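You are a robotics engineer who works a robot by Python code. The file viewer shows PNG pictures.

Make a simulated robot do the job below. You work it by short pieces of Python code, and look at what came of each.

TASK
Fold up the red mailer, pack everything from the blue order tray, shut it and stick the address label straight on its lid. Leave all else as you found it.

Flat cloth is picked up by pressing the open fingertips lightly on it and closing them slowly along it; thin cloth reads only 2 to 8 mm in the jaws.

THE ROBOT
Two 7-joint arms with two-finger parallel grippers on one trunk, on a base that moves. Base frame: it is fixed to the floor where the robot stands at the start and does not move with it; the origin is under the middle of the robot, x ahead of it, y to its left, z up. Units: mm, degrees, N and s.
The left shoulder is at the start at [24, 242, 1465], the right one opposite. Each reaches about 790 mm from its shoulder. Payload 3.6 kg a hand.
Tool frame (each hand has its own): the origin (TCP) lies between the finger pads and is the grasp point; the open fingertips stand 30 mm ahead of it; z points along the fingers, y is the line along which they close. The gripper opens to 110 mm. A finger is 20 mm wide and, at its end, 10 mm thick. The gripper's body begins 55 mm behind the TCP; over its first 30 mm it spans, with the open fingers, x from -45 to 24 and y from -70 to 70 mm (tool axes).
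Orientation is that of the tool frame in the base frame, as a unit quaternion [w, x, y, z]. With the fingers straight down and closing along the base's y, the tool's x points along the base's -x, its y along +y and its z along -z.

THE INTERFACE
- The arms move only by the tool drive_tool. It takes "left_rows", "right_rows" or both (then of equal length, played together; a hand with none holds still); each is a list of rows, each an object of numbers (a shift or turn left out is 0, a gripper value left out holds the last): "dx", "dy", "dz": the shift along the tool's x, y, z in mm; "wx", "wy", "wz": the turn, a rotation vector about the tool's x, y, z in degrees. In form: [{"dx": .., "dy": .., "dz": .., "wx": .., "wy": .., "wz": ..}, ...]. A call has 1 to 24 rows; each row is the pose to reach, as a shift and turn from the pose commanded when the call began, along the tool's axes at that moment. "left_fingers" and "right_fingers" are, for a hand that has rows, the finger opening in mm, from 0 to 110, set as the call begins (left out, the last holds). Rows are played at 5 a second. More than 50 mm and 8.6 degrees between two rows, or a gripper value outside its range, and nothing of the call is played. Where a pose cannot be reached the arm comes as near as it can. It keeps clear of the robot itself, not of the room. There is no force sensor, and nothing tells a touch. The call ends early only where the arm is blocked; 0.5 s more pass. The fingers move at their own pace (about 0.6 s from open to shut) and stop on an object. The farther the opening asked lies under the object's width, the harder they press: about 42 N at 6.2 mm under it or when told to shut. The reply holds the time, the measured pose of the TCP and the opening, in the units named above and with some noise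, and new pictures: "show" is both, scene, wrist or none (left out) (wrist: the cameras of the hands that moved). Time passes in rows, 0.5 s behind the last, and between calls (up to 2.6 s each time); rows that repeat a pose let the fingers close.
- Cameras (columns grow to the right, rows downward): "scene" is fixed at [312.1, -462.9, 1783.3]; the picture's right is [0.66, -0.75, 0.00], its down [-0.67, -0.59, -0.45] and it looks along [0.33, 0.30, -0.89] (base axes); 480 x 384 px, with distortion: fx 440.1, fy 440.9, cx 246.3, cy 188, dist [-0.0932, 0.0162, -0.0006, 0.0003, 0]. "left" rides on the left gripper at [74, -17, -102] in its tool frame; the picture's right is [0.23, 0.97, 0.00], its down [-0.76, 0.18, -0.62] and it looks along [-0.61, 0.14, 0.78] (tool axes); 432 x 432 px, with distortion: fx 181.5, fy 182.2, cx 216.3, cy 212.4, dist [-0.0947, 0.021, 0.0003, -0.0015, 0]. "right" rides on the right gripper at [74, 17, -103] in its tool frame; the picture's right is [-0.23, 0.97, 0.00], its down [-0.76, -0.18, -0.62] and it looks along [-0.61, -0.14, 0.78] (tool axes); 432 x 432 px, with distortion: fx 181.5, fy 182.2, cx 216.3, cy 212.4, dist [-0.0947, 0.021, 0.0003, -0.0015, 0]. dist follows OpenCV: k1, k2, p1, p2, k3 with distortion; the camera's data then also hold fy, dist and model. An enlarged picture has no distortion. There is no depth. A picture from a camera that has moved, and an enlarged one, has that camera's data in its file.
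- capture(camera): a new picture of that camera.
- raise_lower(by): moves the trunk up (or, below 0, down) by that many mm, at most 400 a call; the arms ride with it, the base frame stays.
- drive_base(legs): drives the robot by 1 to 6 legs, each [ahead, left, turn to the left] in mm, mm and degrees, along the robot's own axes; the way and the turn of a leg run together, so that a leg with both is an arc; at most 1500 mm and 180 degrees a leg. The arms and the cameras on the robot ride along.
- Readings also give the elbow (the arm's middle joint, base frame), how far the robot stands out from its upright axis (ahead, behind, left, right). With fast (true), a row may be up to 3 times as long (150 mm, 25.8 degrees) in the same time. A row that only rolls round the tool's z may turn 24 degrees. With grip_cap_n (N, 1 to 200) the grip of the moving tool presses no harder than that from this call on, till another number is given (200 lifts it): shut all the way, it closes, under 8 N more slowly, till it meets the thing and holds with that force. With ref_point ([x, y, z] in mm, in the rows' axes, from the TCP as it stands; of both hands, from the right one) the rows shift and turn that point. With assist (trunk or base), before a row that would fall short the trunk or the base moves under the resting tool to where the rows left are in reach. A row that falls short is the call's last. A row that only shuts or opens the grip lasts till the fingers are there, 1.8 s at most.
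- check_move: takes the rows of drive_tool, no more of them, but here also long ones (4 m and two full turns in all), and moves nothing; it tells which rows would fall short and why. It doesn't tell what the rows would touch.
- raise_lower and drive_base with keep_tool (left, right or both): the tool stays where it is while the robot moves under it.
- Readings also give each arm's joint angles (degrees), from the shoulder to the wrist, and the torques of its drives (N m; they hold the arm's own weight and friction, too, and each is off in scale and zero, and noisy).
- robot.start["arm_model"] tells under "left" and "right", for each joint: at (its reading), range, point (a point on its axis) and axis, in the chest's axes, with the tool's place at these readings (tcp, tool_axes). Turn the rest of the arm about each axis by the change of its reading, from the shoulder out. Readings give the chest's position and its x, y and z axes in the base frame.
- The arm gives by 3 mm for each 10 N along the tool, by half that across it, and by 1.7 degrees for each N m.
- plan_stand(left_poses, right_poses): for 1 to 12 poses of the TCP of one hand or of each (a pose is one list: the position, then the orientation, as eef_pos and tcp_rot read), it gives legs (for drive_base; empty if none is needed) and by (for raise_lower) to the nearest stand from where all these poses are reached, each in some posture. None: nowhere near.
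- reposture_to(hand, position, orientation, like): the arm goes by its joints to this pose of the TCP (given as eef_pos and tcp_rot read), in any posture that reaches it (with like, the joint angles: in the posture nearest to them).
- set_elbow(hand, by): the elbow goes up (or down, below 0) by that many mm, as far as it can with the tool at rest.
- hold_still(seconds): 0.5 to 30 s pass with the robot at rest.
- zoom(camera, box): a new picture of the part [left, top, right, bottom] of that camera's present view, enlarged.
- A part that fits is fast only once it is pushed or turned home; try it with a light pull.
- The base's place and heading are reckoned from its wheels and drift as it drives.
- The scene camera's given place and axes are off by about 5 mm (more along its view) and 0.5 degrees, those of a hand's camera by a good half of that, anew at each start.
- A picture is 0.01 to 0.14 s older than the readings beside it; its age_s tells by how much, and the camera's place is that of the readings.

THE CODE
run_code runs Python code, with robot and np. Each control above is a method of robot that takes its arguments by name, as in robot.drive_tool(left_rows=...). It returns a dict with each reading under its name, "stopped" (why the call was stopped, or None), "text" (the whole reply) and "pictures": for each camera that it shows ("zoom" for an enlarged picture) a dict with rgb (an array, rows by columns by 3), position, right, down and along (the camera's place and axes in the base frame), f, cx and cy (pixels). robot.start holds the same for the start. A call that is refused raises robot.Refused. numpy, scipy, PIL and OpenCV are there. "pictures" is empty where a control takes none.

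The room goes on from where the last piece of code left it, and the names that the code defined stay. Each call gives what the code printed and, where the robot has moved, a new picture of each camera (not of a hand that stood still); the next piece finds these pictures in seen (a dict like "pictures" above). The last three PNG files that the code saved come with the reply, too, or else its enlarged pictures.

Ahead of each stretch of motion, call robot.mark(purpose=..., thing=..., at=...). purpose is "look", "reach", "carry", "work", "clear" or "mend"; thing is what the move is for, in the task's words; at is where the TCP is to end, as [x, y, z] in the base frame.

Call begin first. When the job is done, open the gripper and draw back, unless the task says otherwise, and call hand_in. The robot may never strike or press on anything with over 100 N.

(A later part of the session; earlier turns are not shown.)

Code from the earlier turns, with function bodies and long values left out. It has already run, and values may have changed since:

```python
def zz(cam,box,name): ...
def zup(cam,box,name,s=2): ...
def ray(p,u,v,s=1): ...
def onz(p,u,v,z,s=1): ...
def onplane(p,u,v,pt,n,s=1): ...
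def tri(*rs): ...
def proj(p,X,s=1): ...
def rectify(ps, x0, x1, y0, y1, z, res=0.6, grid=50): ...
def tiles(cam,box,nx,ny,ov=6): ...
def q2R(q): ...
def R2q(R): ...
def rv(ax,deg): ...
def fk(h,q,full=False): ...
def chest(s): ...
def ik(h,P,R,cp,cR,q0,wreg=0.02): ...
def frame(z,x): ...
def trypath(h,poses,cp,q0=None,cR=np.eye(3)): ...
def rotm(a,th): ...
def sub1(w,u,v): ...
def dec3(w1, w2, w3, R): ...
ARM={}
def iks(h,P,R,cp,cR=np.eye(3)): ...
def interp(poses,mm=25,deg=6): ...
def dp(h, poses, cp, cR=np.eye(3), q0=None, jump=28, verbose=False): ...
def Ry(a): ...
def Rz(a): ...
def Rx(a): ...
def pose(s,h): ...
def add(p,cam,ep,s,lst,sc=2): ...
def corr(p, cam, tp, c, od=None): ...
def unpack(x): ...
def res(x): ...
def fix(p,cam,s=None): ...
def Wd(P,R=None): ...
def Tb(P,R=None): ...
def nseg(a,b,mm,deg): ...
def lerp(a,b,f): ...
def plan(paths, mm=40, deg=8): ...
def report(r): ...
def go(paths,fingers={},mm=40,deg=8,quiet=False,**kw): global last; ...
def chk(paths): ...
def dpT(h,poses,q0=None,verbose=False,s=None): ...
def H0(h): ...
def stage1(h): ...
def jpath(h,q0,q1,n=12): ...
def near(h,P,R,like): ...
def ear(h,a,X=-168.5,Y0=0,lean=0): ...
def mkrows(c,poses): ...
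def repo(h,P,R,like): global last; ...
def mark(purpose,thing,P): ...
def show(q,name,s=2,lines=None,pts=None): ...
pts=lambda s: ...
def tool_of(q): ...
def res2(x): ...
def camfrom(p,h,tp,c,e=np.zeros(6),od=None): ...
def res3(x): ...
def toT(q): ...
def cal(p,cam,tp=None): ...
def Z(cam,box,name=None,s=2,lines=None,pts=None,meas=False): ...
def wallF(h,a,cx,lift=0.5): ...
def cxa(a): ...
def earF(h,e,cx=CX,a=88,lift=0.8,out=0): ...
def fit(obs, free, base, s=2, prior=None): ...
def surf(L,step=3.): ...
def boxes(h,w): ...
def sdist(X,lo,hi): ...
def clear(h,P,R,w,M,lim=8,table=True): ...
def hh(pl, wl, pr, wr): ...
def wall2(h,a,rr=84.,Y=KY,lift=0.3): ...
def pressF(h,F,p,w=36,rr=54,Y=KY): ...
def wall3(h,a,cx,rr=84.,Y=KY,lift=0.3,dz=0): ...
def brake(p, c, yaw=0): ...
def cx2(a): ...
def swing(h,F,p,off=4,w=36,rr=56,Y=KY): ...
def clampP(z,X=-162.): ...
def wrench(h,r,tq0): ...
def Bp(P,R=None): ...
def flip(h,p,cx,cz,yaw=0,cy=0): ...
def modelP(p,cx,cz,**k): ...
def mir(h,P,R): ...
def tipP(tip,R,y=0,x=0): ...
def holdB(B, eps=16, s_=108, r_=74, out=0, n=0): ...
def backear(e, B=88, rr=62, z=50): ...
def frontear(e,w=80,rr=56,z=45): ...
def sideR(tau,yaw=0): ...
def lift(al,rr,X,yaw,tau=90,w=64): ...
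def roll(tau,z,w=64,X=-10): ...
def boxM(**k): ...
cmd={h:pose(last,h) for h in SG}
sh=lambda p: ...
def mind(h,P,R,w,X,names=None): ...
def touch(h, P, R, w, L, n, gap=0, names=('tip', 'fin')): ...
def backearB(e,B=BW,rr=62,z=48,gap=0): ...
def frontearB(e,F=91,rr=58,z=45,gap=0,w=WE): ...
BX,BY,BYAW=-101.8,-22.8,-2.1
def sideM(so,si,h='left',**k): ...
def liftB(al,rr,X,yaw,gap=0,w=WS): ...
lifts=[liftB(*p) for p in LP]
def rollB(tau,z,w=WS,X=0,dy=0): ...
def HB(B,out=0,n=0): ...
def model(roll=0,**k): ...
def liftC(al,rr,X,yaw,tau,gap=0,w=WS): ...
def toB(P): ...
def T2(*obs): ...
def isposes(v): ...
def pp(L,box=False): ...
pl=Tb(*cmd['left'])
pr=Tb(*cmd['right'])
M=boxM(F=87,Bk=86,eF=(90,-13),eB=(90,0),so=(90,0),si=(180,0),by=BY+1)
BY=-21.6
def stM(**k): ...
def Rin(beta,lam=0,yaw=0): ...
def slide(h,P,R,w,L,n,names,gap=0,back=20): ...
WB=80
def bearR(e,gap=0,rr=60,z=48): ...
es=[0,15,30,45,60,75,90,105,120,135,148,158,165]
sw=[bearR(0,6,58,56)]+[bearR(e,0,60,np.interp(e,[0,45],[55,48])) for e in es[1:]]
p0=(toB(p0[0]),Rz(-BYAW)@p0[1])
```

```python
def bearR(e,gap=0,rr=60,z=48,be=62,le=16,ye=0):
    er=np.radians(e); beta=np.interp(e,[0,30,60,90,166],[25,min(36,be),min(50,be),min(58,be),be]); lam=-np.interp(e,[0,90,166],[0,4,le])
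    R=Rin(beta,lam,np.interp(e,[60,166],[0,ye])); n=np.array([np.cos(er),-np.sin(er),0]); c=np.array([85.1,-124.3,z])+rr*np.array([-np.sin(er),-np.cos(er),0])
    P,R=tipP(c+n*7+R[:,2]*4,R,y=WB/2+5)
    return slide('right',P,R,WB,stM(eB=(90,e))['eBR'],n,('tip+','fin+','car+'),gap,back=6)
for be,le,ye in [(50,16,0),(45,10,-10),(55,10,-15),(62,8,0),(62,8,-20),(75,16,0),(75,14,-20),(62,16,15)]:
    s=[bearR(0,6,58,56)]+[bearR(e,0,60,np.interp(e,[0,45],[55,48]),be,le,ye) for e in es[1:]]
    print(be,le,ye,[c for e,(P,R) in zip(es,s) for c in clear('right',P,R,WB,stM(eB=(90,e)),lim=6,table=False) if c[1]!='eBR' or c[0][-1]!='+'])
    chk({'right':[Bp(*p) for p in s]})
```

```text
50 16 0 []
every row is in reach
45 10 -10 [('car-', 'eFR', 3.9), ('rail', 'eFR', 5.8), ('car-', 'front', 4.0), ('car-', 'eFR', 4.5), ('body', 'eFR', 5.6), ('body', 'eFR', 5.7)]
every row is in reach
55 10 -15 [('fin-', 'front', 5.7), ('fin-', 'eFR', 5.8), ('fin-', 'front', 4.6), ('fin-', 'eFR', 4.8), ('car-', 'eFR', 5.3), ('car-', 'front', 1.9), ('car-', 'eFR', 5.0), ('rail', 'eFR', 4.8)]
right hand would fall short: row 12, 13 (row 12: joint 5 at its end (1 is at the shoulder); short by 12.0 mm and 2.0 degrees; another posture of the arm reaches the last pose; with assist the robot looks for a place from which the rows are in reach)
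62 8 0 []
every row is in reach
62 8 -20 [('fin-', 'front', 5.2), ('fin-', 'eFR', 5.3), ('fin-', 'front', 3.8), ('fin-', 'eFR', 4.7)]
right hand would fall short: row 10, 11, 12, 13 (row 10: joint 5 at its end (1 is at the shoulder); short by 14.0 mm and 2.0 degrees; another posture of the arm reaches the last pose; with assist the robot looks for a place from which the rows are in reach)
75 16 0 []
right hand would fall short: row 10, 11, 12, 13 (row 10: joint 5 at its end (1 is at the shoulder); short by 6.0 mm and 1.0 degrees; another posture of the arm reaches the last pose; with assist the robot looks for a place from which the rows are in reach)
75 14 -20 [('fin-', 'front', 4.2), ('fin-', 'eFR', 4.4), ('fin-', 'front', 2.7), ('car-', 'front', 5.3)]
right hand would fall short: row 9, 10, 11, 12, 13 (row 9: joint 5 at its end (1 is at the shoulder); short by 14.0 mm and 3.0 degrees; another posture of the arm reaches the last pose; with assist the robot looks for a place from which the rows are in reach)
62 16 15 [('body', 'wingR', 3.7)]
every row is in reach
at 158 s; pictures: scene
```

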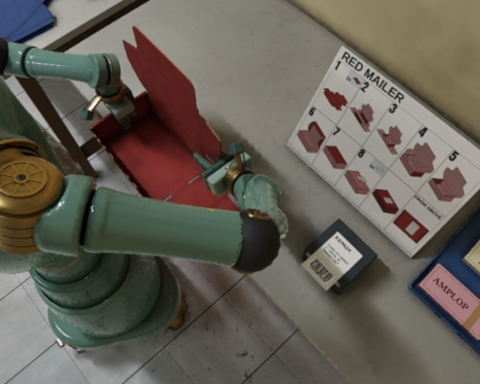

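```python
WB=74
def bR(e,gap=0): return bearR(e,gap,60,np.interp(e,[0,45],[55,48]),52,13,2)
sw=[bearR(0,7,58,56)]+[bR(e) for e in es[1:]]
pre=(p0[0]+[-3,-28,-2],p0[1])
for e,(P,R) in zip(es,sw): print(e,P.round(0),clear('right',P,R,WB,stM(eB=(90,e)),lim=12,table=False))
def fearR(e,gap=0,rr=60,z=47,be=50,F=87):
    er=np.radians(e); lam=np.interp(e,[0,90,166],[-4,0,8]); R=Rin(be,lam)
    n=np.array([-np.cos(er),-np.sin(er),0]); c=np.array([-84.3-z/np.tan(np.radians(F)),-124.3,z])+rr*np.array([np.sin(er),-np.cos(er),0])
    P,R=tipP(c+n*12+R[:,2]*4,R)
    return slide('right',P,R,0,stM(F=F,eF=(90,e),eB=(90,84))['eFR'],n,('tip+','fin+','car+','tip-','fin-','car-'),gap,back=8)
ef=[-13,5,25,45,60,75,90,105,120,135,148,158,165]
fs=[fearR(-13,8)]+[fearR(e) for e in ef[1:]]
for e,(P,R) in zip(ef,fs): print(e,P.round(0),(P+R@[0,0,30]).round(0),clear('right',P,R,0,stM(eF=(90,e),eB=(90,84)),lim=10,table=False),hh(Tb(*cmd['left']),9,Bp(P,R),0)[0])
chk({'right':[Bp(*p) for p in [pre]+sw[::2]+[bR(135),bR(100),bR(72)]+[tipP([-40,-190,95],Rin(50)),tipP([-110,-195,95],Rin(50))]+fs[::2]]})
```

```text
0 [  57. -206.   67.] [('tip+', 'eBR', 7.0), ('fin+', 'eBR', 7.1)]
15 [  35. -207.   65.] [('tip+', 'eBR', 0.0), ('fin+', 'eBR', 6.7)]
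30 [  21. -202.   65.] [('tip+', 'eBR', 1.7), ('fin+', 'eBR', 10.8)]
45 [   8. -194.   64.] [('tip+', 'eBR', 1.6)]
60 [  -4. -181.   66.] [('tip+', 'eBR', 0.4)]
75 [ -13. -168.   66.] [('tip+', 'eBR', 1.3)]
90 [ -18. -152.   66.] [('tip+', 'eBR', 1.0)]
105 [ -19. -136.   64.] [('tip+', 'eBR', 0.4)]
120 [ -16. -121.   63.] [('tip+', 'eBR', 0.2)]
135 [  -9. -106.   61.] [('tip+', 'eBR', 0.6), ('fin+', 'eBR', 10.0)]
148 [  0. -96.  60.] [('tip+', 'eBR', 0.0), ('fin+', 'eBR', 7.8)]
158 [ 10. -89.  59.] [('tip+', 'eBR', 0.4), ('fin+', 'eBR', 5.3)]
165 [ 17. -86.  59.] [('tip+', 'eBR', 0.5), ('fin+', 'eBR', 3.6), ('body', 'wingR', 7.8)]
-13 [-131. -193.   67.] [-130. -173.   44.] [('fin+', 'eFR', 8.0)] 245.3
5 [ -99. -202.   67.] [ -97. -183.   44.] [('tip+', 'eFR', 4.2), ('fin+', 'eFR', 0.0)] 246.0
25 [ -75. -201.   67.] [ -74. -182.   44.] [('tip+', 'eFR', 1.2), ('fin+', 'eFR', 2.2), ('tip-', 'eFR', 9.1)] 241.0
45 [ -56. -194.   67.] [ -55. -175.   44.] [('tip+', 'eFR', 1.2), ('fin+', 'eFR', 8.3), ('tip-', 'eFR', 7.4)] 232.2
60 [ -42. -183.   67.] [ -42. -164.   44.] [('tip+', 'eFR', 1.1), ('tip-', 'eFR', 4.4)] 220.9
75 [ -32. -169.   67.] [ -32. -150.   44.] [('tip+', 'eFR', 0.0), ('tip-', 'eFR', 2.9)] 207.5
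90 [ -27. -152.   67.] [ -27. -133.   44.] [('tip+', 'eFR', 0.1), ('tip-', 'eFR', 0.3)] 191.8
105 [ -25. -138.   67.] [ -26. -119.   44.] [('tip+', 'eFR', 2.5), ('tip-', 'eFR', 0.5)] 178.2
120 [ -26. -124.   67.] [ -28. -104.   44.] [('tip+', 'eFR', 4.8), ('tip-', 'eFR', 1.7)] 164.2
135 [ -32. -109.   67.] [-34. -90.  44.] [('tip+', 'eFR', 7.2), ('tip-', 'eFR', 1.4)] 150.0
148 [-41. -98.  67.] [-43. -79.  44.] [('tip+', 'eFR', 8.8), ('tip-', 'eFR', 1.4), ('fin-', 'eFR', 7.4)] 138.8
158 [-50. -90.  67.] [-52. -71.  44.] [('tip+', 'eFR', 9.2), ('tip-', 'eFR', 0.5), ('fin-', 'eFR', 4.7)] 131.2
165 [-56. -86.  67.] [-59. -67.  44.] [('tip+', 'eFR', 9.6), ('tip-', 'eFR', 0.4), ('fin-', 'eFR', 3.1)] 127.2
every row is in reach
at 158 s; pictures: scene
```

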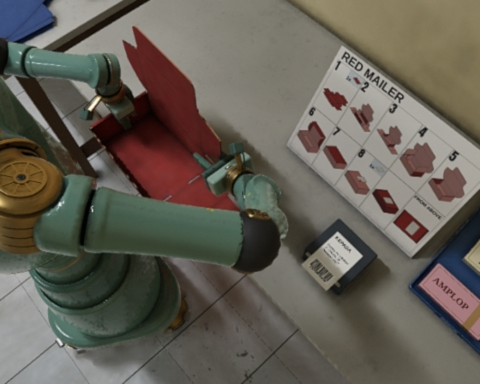

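```python
mark('reach','red mailer: back right ear',Bp(sw[0][0]))
pl=[Bp(*pre),Bp(*lerp(pre,sw[0],0.5)),Bp(*sw[0])]
pl[1]=(pl[1][0]+[6,0,0],pl[1][1])
r=go({'right':pl},fingers={'right':WB},mm=20,quiet=True); print(r['right_grip_width'])
mark('work','red mailer: fold back right ear in',Bp(sw[-1][0]))
r=go({'right':[Bp(*p) for p in sw[1:]]},mm=25)
M=boxM(F=87,Bk=88,eF=(90,-13),eB=(90,165),so=(90,0),si=(180,0))
qr=Z('right',[60,20,330,290],'a.png',meas=True,lines=[M[k] for k in('floor','back','eBR','lid')])
qs=Z('scene',[130,100,260,204],'b.png',lines=[M[k] for k in('floor','back','eBR','lid')])
```

```text
74.4
rows 12 t 163.0
left [-96.7 103.9  42. ] err [0.  1.3 0.5] 0.3deg grip 8.9 q [  24.   26.  -56.  110.   72. -121.   98.] tq [10.5  0.6  2.3  4.4  0.1 -0.  -0. ]
right [ -86.1 -106.8   59.5] err [1.4 1.2 0.9] 0.4deg grip 74.6 q [  67.   46. -116.  114. -157.   25.   -0.] tq [10.2  2.7  2.5  1.4 -0.2 -0.7 -0.1]
at 163 s; pictures: scene, right, a.png, b.png
```

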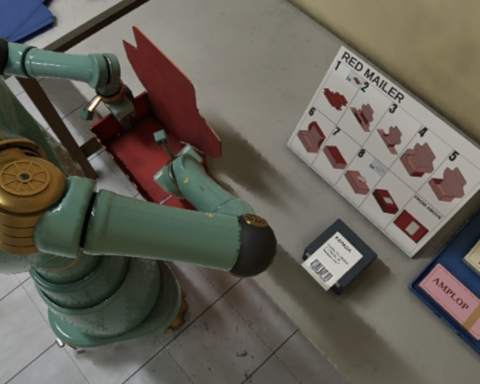

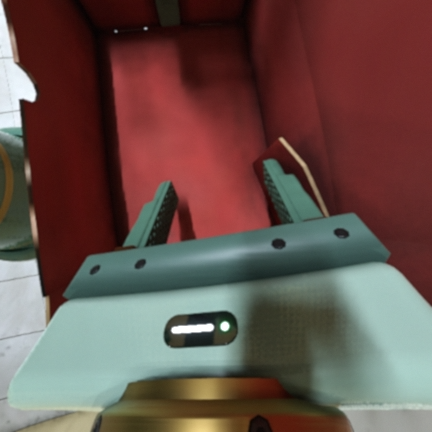

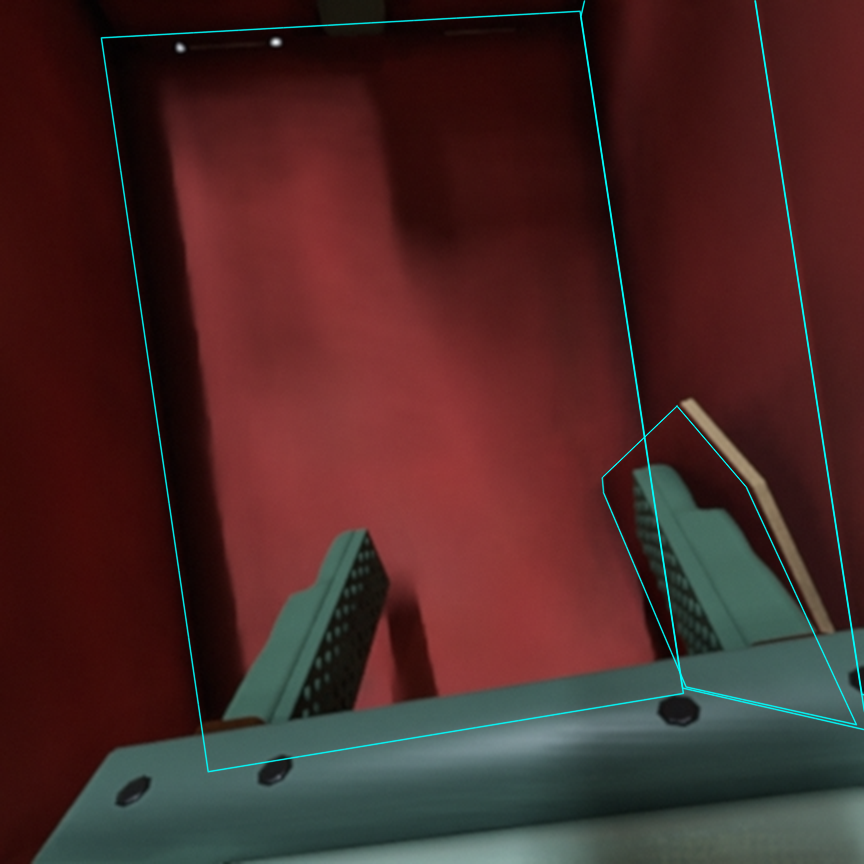

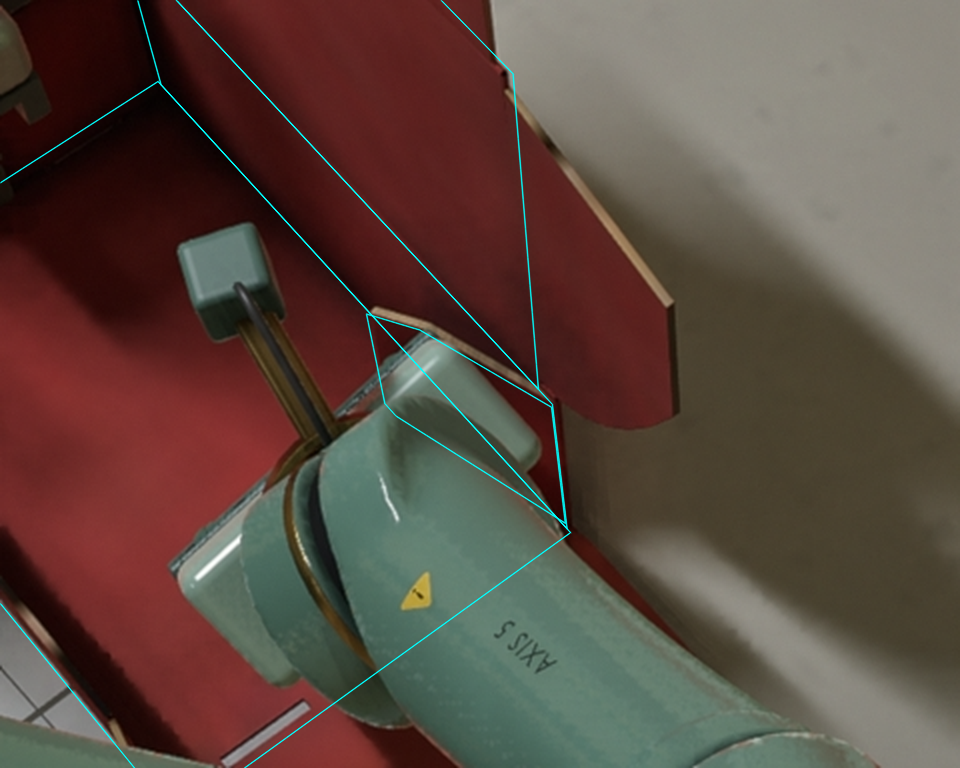

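```python
ret=[bR(148),bR(125),bR(100),bR(76)]
arc=[tipP([-35,-195,50],Rin(50,-3)),tipP([-75,-226,52],Rin(50,-3)),tipP([-112,-224,50],Rin(50,-4)),tipP([-130,-200,46],Rin(50,-4)),fs[0]]
for p in arc: print(clear('right',*p,0,stM(eB=(90,84)),lim=14,table=False))
print([clear('right',*lerp(arc[i],arc[i+1],0.5),0,stM(eB=(90,84)),lim=14,table=False) for i in range(4)])
mark('clear','red mailer: back right ear',Bp(ret[-1][0]))
r=go({'right':[Bp(*p) for p in ret]},mm=30,quiet=True)
mark('reach','red mailer: front right ear',Bp(arc[-1][0]))
r=go({'right':[Bp(*p) for p in arc]},fingers={'right':0},mm=28)
M=boxM(F=87,Bk=88,eF=(90,-13),eB=(90,84),so=(90,0),si=(180,0))
qr=Z('right',[0,0,432,432],'a.png',meas=True,lines=[M[k] for k in('floor','back','eBR','eFR','front')])
qs=Z('scene',[130,100,260,204],'b.png',lines=[M[k] for k in('floor','back','eBR','lid')])
```

```text
[]
[]
[('tip+', 'eFR', 12.7)]
[]
[('fin+', 'eFR', 8.0)]
[[], [('tip-', 'eFR', 13.8)], [('tip+', 'eFR', 5.4)], [('tip+', 'eFR', 13.9), ('fin+', 'eFR', 9.0)]]
rows 9 t 166.7
left [-96.8 104.   42. ] err [-0.1  1.4  0.5] 0.3deg grip 8.9 q [  24.   26.  -56.  110.   72. -121.   98.] tq [10.8  0.6  2.5  4.3 -0.2  0.1  0. ]
right [-238.6 -207.3   68.4] err [1.3 2.1 1.5] 0.3deg grip 0.0 q [  39.   75. -103.  130. -150.   20.  -22.] tq [ 3.9  8.   0.6  2.5  0.1 -0.8 -0.1]
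at 167 s; pictures: scene, right, a.png, b.png
```

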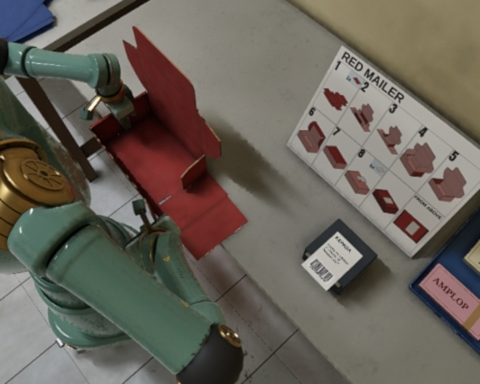

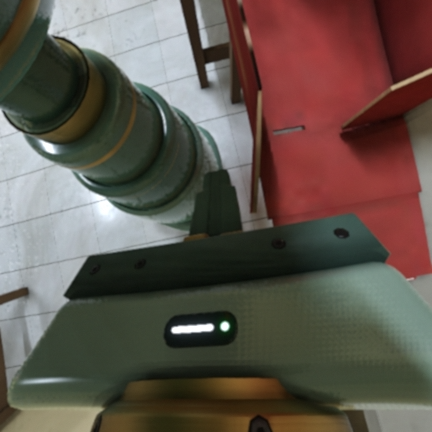

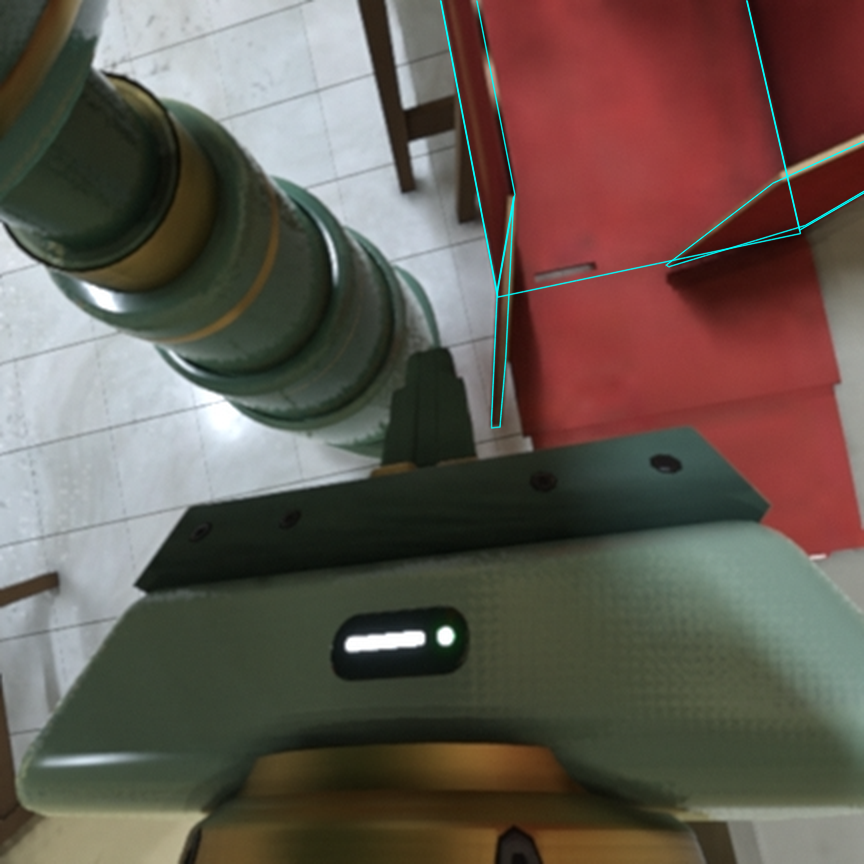

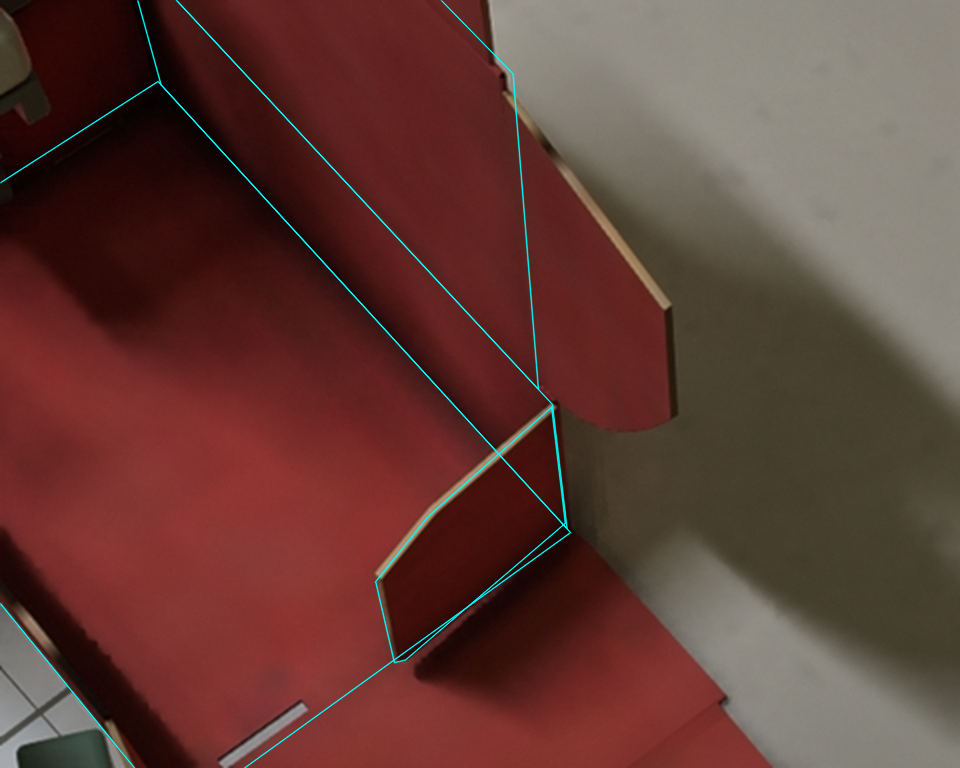

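```python
ef=[5,25,45,60,75,90,105,120,135,148,158,166]
fs2=[fearR(e) for e in ef]
mark('work','red mailer: fold front right ear in',Bp(fs2[-1][0]))
r=go({'right':[Bp(*p) for p in fs2]},mm=33)
M=boxM(F=87,Bk=88,eF=(90,166),eB=(90,84),so=(90,0),si=(180,0))
qr=Z('right',[60,20,330,290],'a.png',meas=True,lines=[M[k] for k in('floor','front','eFR')])
qs=Z('scene',[100,120,230,224],'b.png',lines=[M[k] for k in('floor','front','eFR')])
```

```text
rows 13 t 169.7
left [-97. 104.  42.] err [-0.3  1.4  0.5] 0.4deg grip 8.9 q [  24.   26.  -56.  110.   71. -120.   97.] tq [11.4 -0.1  2.7  4.1 -0.1  0.1  0.1]
right [-161.8 -104.6   68.5] err [0.5 0.7 1.8] 0.6deg grip 0.0 q [  59.   50. -108.  119. -125.   31.  -23.] tq [ 7.6  2.3  2.1  1.9  0.1 -0.5 -0. ]
at 170 s; pictures: scene, right, a.png, b.png
```

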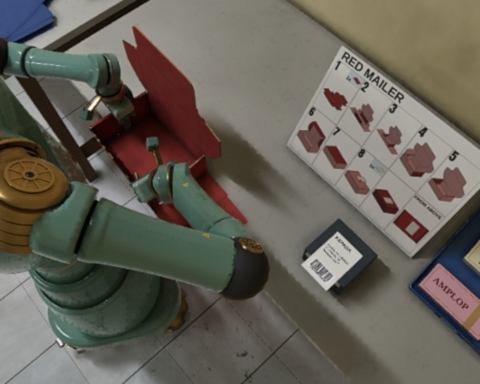

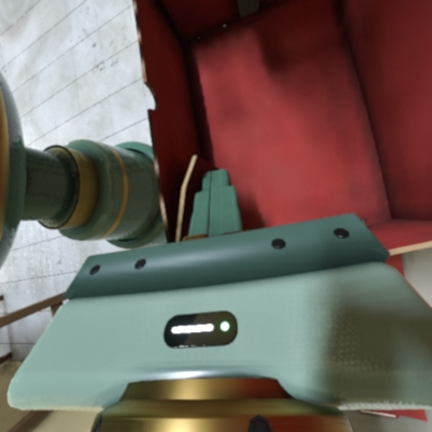

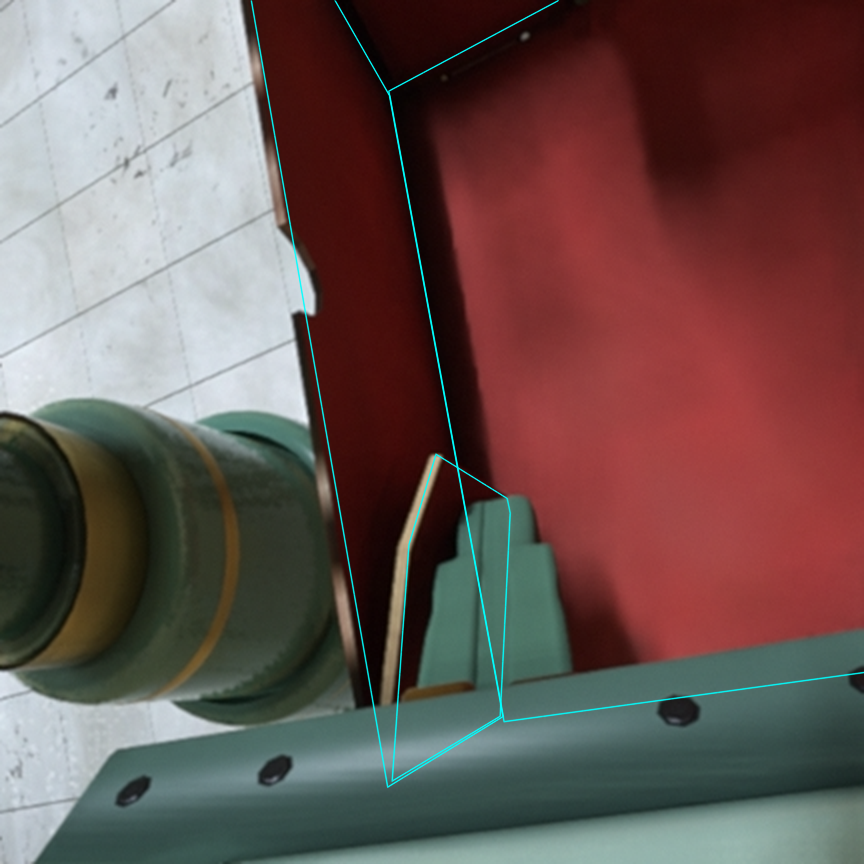

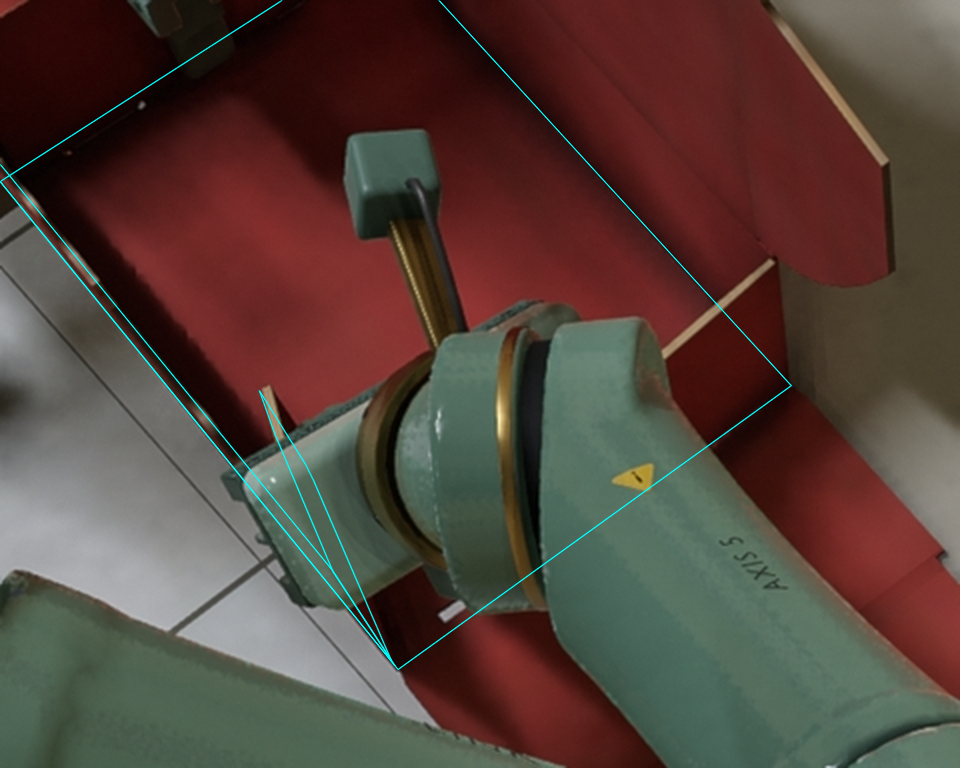

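```python
pp(lifts)
def mR(p): return mir('right',*p)
ret=[fearR(148),fearR(125),fearR(100),fearR(76)]
LS=[(0,118,-62,40,90,10),(10,118,-62,40,90,0),(25,118,-60,36,88,0),(40,118,-54,28,84,0),(55,120,-38,18,80,0),(68,122,-16,8,80,0),(80,123,0,0,82,0)]
lf=[mR(liftC(*a)) for a in LS]
R0=lf[0][1]
tr=[(np.array([-62,-205,78.]),lerp(ret[-1],lf[0],0.15)[1]),(np.array([-125,-250,55.]),lerp(ret[-1],lf[0],0.55)[1]),(lf[0][0]-R0[:,2]*60+[0,0,40],lerp(ret[-1],lf[0],0.9)[1]),(lf[0][0]-R0[:,2]*50,R0)]
def Mr(al,si=0): return boxM(F=86,Bk=88,eF=(90,84),eB=(90,84),so=(90,al),si=(180,si))
seqr=interp([Bp(*p) for p in [ret[-1]]+tr+[lf[0]]])
for P,R in seqr: print(toB(P).round(0),clear('right',P,R,56,Mr(0),lim=14))
for a,p in zip(LS,lf): print(a,p[0].round(0),clear('right',*Bp(*p),56,Mr(a[0]),lim=14))
rl=[mR(rollB(t,z,dy=d)) for t,z,d in [(80,63,1.5),(60,62,1),(40,62,1),(20,61,1),(6,56,1),(0,19,4)]]
chk({'right':[Bp(*p) for p in ret[1::2]+tr+lf+rl]})
```

```text
P [-81. 222. -53.] tip [-60. 201. -53.] z [ 71. -71.  -0.] x [-71. -71.   0.]
  P [-81. 227. -30.] tip [-60. 206. -30.] z [ 71. -71.  -0.] x [-71. -71.   0.]
  P [-81. 230. -10.] tip [-60. 209. -10.] z [ 69. -72.  -0.] x [-72. -69.   0.]
  P [-78. 232.  15.] tip [-59. 209.  15.] z [ 64. -77.  -0.] x [-77. -64.   0.]
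  P [-73. 226.  42.] tip [-57. 200.  42.] z [ 53. -85.  -0.] x [-85. -53.   0.]
  P [-61. 208.  67.] tip [-50. 180.  67.] z [ 37. -93.  -0.] x [-93. -37.   0.]
  P [-33. 185.  83.] tip [-28. 155.  83.] z [ 17. -98.  -0.] x [-98. -17.   0.]
  P [  0. 160.  88.] tip [  0. 130.  88.] z [   0. -100.   -0.] x [-100.    0.    0.]
[ -32. -168.   67.] [('tip+', 'eFR', 8.1), ('tip-', 'eFR', 12.6), ('tip+', 'eBR', 7.1)]
[ -42. -180.   71.] []
[ -52. -193.   74.] []
[ -62. -205.   78.] []
[ -73. -213.   74.] []
[ -83. -220.   70.] []
[ -94. -228.   66.] []
[-104. -235.   63.] []
[-115. -243.   59.] []
[-125. -250.   55.] []
[-124. -261.   44.] []
[-123. -271.   32.] []
[-122. -282.   21.] []
[-122. -293.    9.] []
[-121. -303.   -2.] []
[-120. -314.  -14.] [('tip+', 'inR', 12.1)]
[-117. -310.  -34.] [('tip+', 'inR', 7.3)]
[-113. -306.  -54.] []
[ -97. -287.  -54.] [('fin+', 'inR', 13.9)]
[ -81. -268.  -54.] [('fin+', 'inR', 10.0)]
(0, 118, -62, 40, 90, 10) [ -81. -268.  -54.] [('fin+', 'inR', 10.0)]
(10, 118, -62, 40, 90, 0) [ -81. -268.  -19.] [('tip+', 'inR', 1.1), ('fin+', 'inR', 0.0)]
(25, 118, -60, 36, 88, 0) [ -78. -263.   12.] [('tip+', 'inR', 0.0), ('fin+', 'inR', 4.3)]
(40, 118, -54, 28, 84, 0) [ -70. -252.   41.] [('tip+', 'inR', 1.0), ('fin+', 'inR', 9.0)]
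(55, 120, -38, 18, 80, 0) [ -49. -235.   68.] [('tip+', 'inR', 2.1)]
(68, 122, -16, 8, 80, 0) [ -21. -212.   85.] [('tip+', 'inR', -0.0)]
(80, 123, 0, 0, 82, 0) [   0. -185.   93.] [('tip+', 'inR', 0.7)]
every row is in reach
at 170 s; pictures: scene
```

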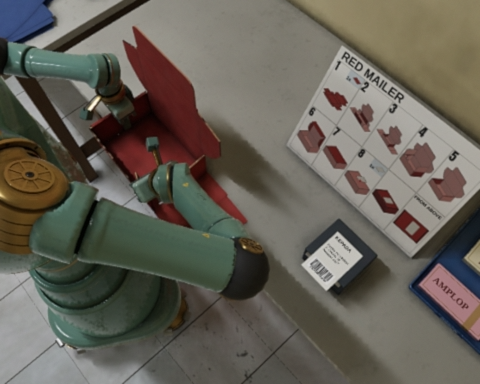

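```python
tr[2]=(lf[0][0]-R0[:,2]*70+[0,0,40],tr[2][1]); tr[3]=(lf[0][0]-R0[:,2]*55,R0)
mark('clear','red mailer: front right ear',Bp(tr[0][0]))
r=go({'right':[Bp(*p) for p in ret+tr[:1]]},mm=32,deg=8.4,quiet=True)
mark('reach','red mailer: right side wall',Bp(lf[0][0]))
r=go({'right':[Bp(*p) for p in tr[1:]+lf[:1]]},fingers={'right':56},mm=35,deg=8.4)
M=Mr(0)
qr=Z('right',[0,0,432,432],'a.png',meas=True,lines=[M[k] for k in('floor','outR','inR','eFR','front')])
qs=Z('scene',[130,130,260,234],'b.png',lines=[M[k] for k in('floor','front','eFR','eBR','outR','inR')])
```

```text
rows 13 t 174.8
left [-96.9 103.9  41.9] err [-0.2  1.3  0.4] 0.4deg grip 8.9 q [  24.   26.  -56.  110.   72. -121.   98.] tq [11.1  0.2  2.5  4.3 -0.1 -0.1  0.1]
right [-192.4 -285.2  -52.4] err [0.4 1.3 1.6] 0.4deg grip 56.3 q [  -6.   37.  -50.   50. -143.  -88.  -54.] tq [ 0.5  8.4  0.   0.1  0.1 -0.7 -0.1]
at 175 s; pictures: scene, right, a.png, b.png
```

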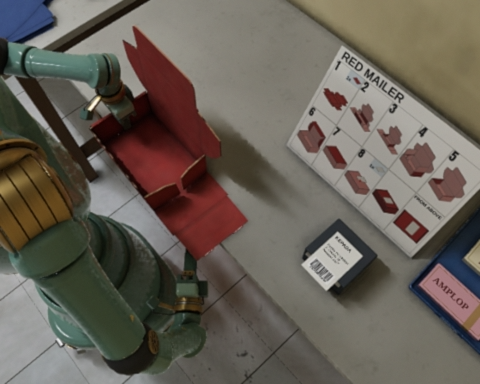

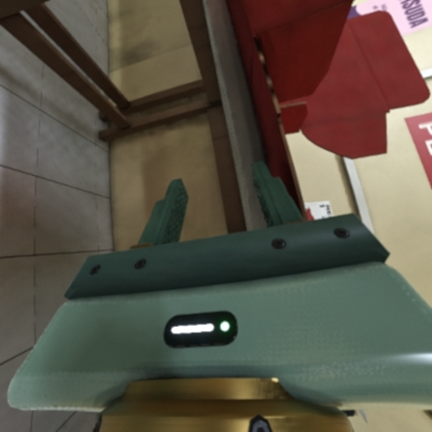

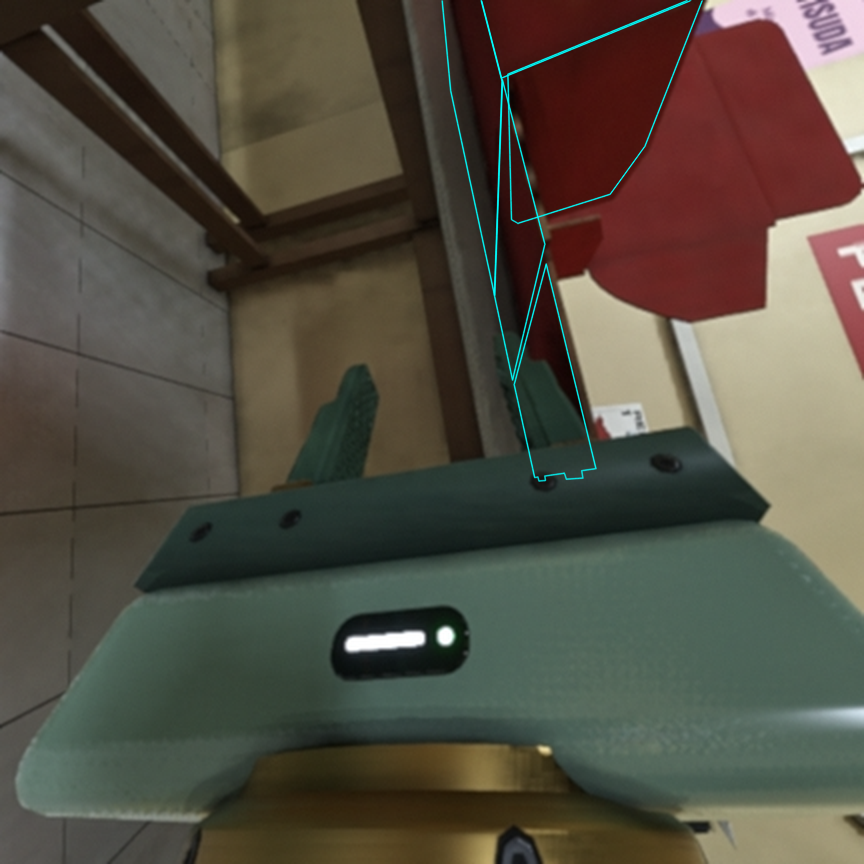

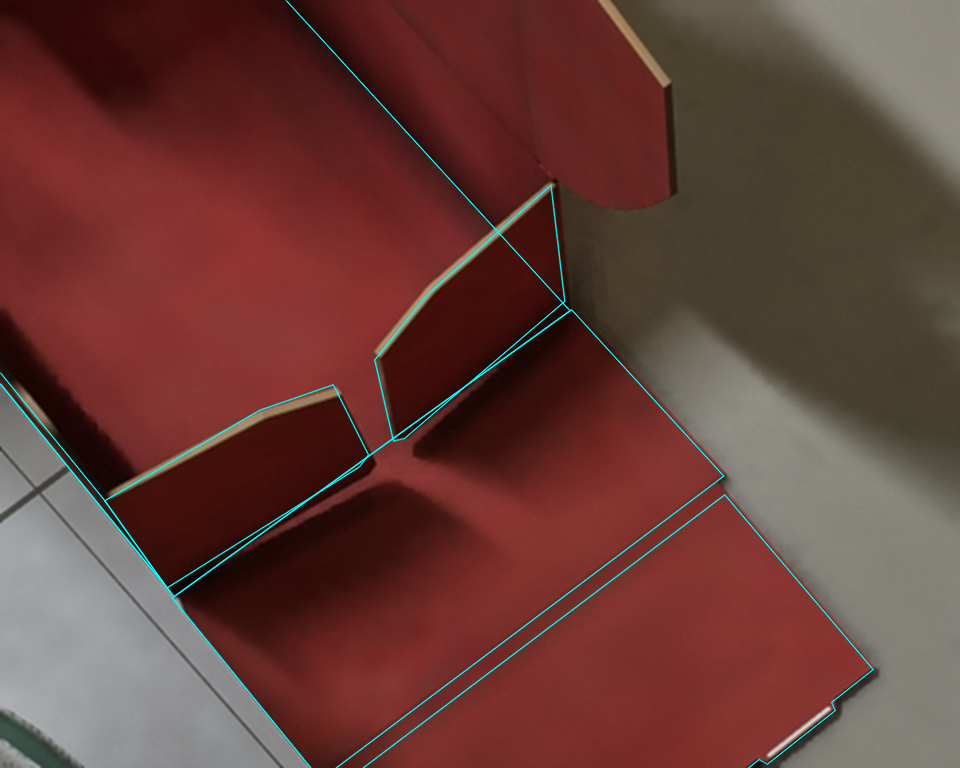

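```python
mark('work','red mailer: raise right side wall',Bp(lf[3][0]))
r=go({'right':[Bp(*p) for p in lf[1:4]]},mm=20,deg=6)
M=Mr(38,4)
qr=Z('right',[100,0,432,332],'a.png',meas=True,lines=[M[k] for k in('floor','outR','inR','eFR','front')])
qs=Z('scene',[110,110,270,238],'b.png',lines=[M[k] for k in('floor','front','eFR','eBR','outR','inR')])
```

```text
rows 6 t 176.5
left [-96.7 105.9  41.4] err [ 0.   3.3 -0.1] 1.2deg grip 8.9 q [  24.   26.  -55.  110.   72. -120.   97.] tq [10.8  0.4  1.7  3.8 -0.2 -0.4 -0.1]
right [-181.8 -269.    42.2] err [-1.2  1.8  1. ] 0.7deg grip 55.7 q [  -7.   61.  -57.   90. -148.  -60.  -64.] tq [ 2.7  9.7  1.1  1.3  0.4 -1.2  0. ]
at 176 s; pictures: scene, right, a.png, b.png
```

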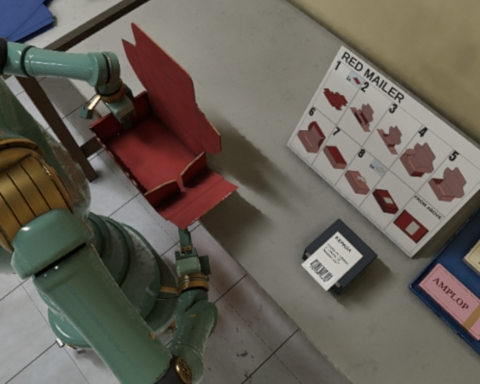

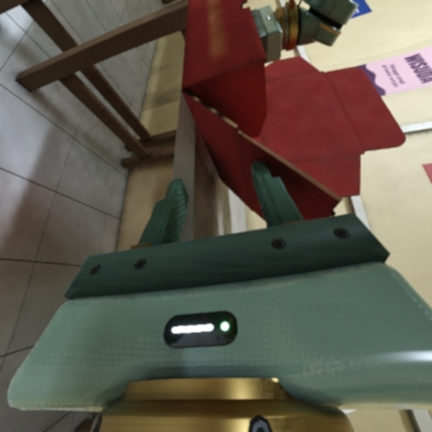

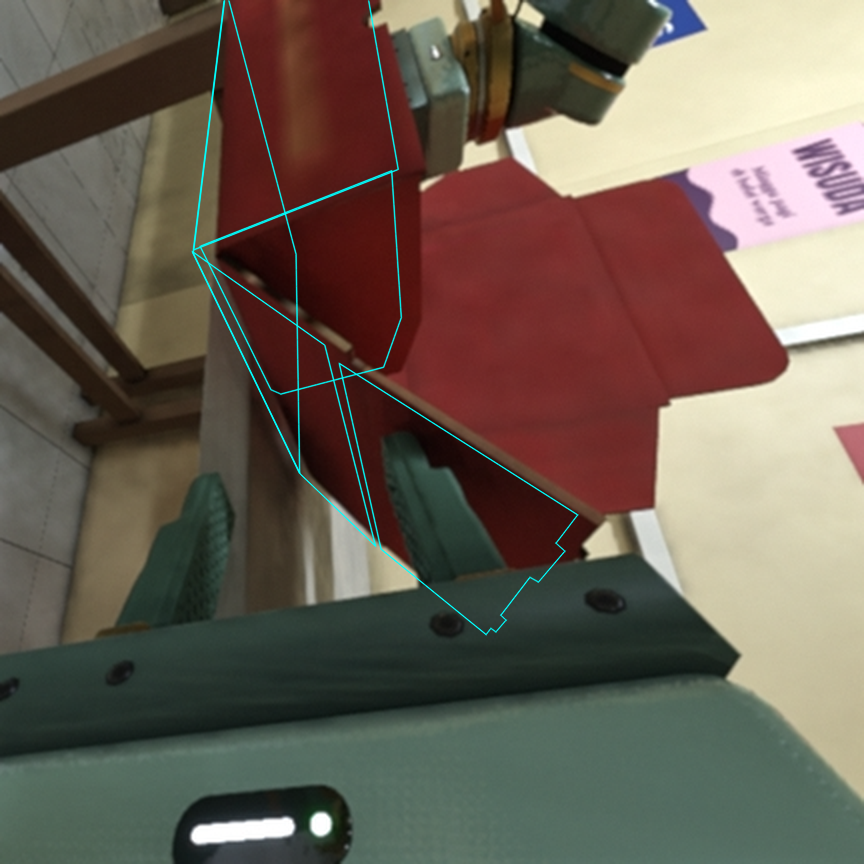

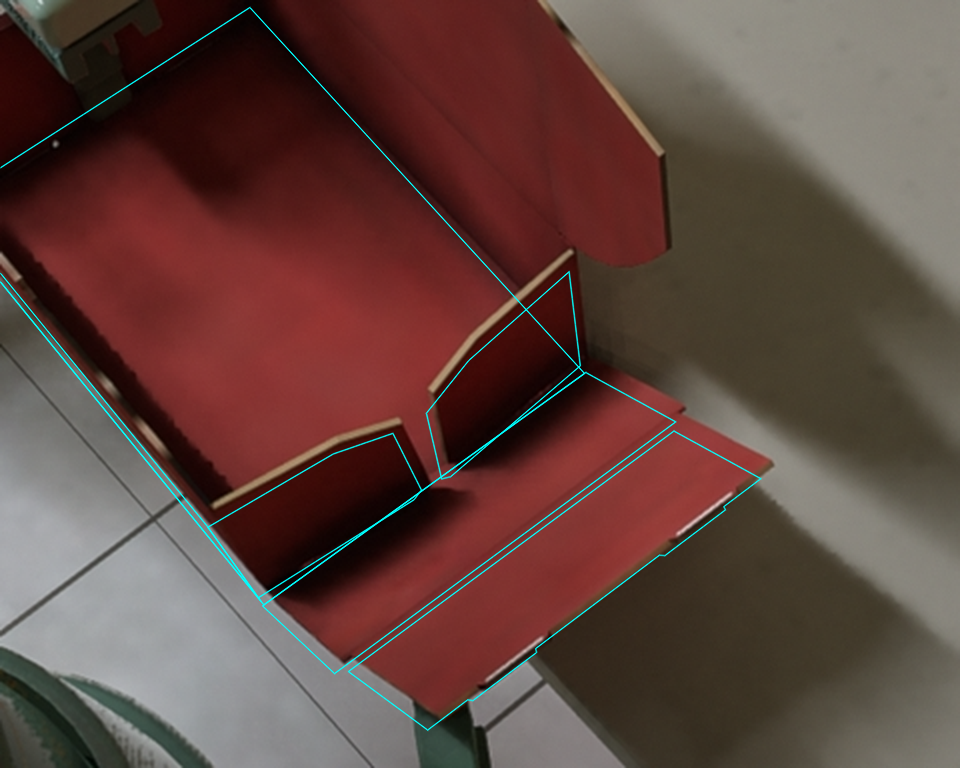

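```python
mark('work','red mailer: raise right side wall',Bp(rl[0][0]))
r=go({'right':[Bp(*p) for p in lf[4:]+rl[:1]]},mm=20,deg=6)
M=Mr(90,15)
qr=Z('right',[100,0,432,332],'a.png',meas=True,lines=[M[k] for k in('floor','outR','inR','eFR','front')])
qs=Z('scene',[110,110,270,238],'b.png',lines=[M[k] for k in('floor','front','eFR','eBR','outR','inR')])
ql=Z('left',[0,0,216,216],'c.png',meas=True)
```

```text
rows 9 t 178.7
left [-96.6 105.7  41.1] err [ 0.1  3.1 -0.4] 0.4deg grip 8.9 q [  24.   26.  -56.  110.   72. -121.   98.] tq [10.5 -0.3  2.1  4.3  0.3  0.3 -0.1]
right [-106.9 -175.9   96.9] err [0.5 0.2 1.1] 0.4deg grip 56.3 q [  51.   58. -104.   94. -160.  -53.  -46.] tq [ 8.   4.3  2.   1.4  0.5 -0.4  0. ]
at 179 s; pictures: scene, right, a.png, b.png, c.png
```

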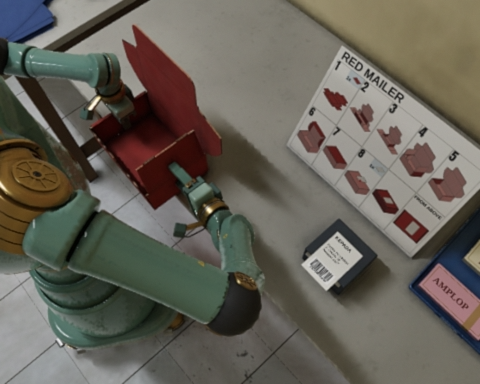

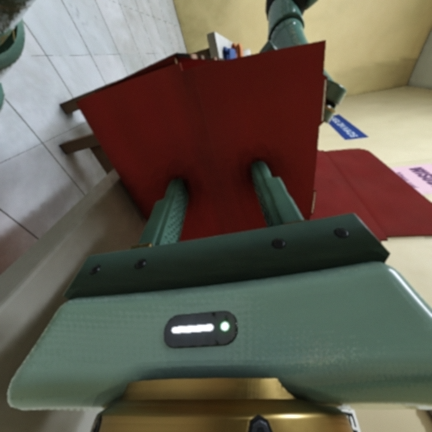

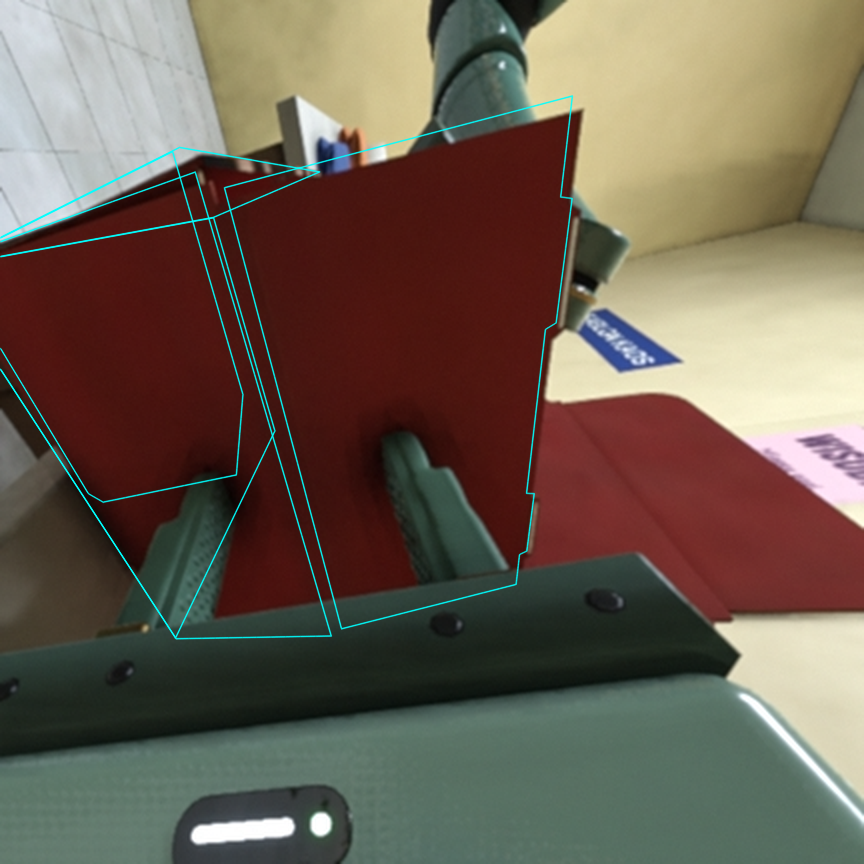

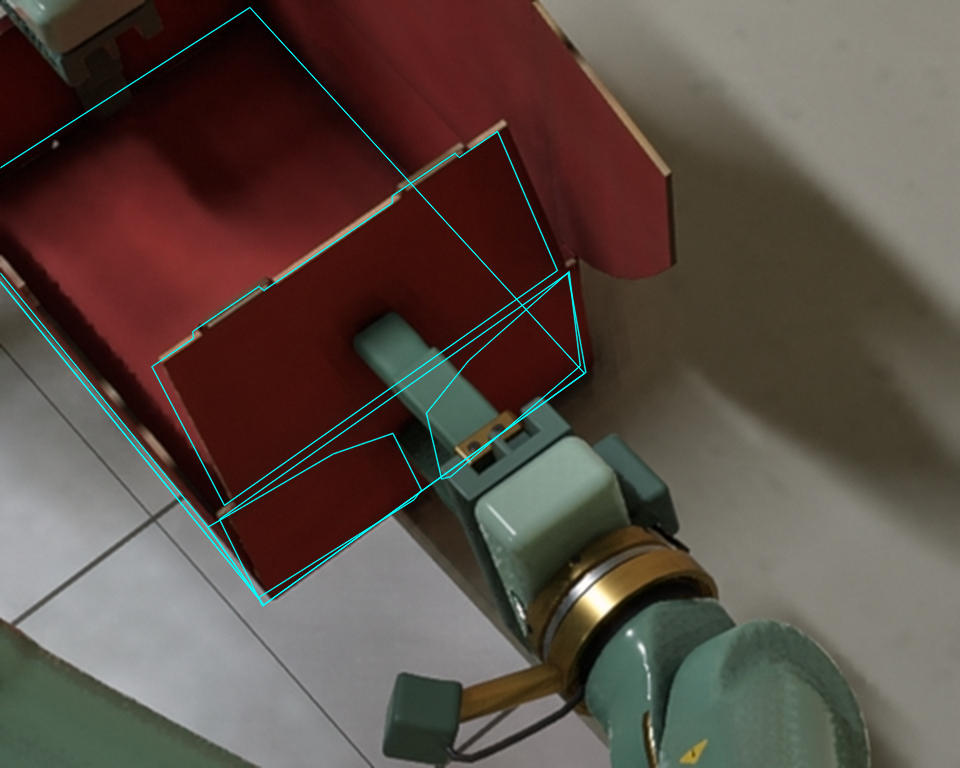

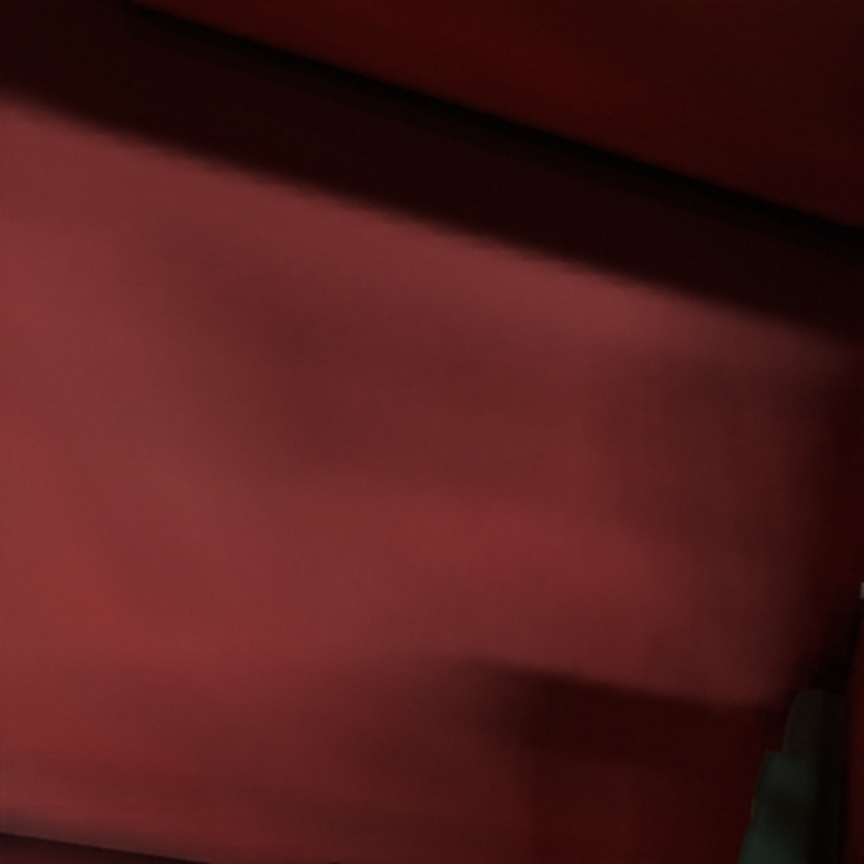

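```python
pb=[Bp(*mR(rollB(t,z,dy=d,X=2))) for t,z,d in [(60,62,0),(40,62,0),(20,61,0)]]
mark('work','red mailer: roll right inner wall over the ears',pb[-1][0])
r=go({'right':pb},mm=14,deg=7)
M=Mr(90,100)
qr=Z('right',[70,0,370,300],'a.png',meas=True,lines=[M[k] for k in('floor','outR','inR','front')])
qs=Z('scene',[120,115,240,211],'b.png',lines=[M[k] for k in('floor','front','outR','inR')])
```

```text
rows 9 t 180.8
left [-95.8 104.6  41.4] err [ 0.9  2.  -0.1] 0.3deg grip 8.9 q [  24.   26.  -56.  110.   72. -120.   98.] tq [10.6 -0.5  2.3  4.4  0.2  0.3 -0.1]
right [-102.5 -134.3  101.8] err [ 1.4 -0.3  3. ] 0.5deg grip 56.2 q [  99.   32. -142.  123. -138.   33.  -77.] tq [10.2 -0.8  2.3  0.2 -0.2 -0.5 -0. ]
at 181 s; pictures: scene, right, a.png, b.png
```

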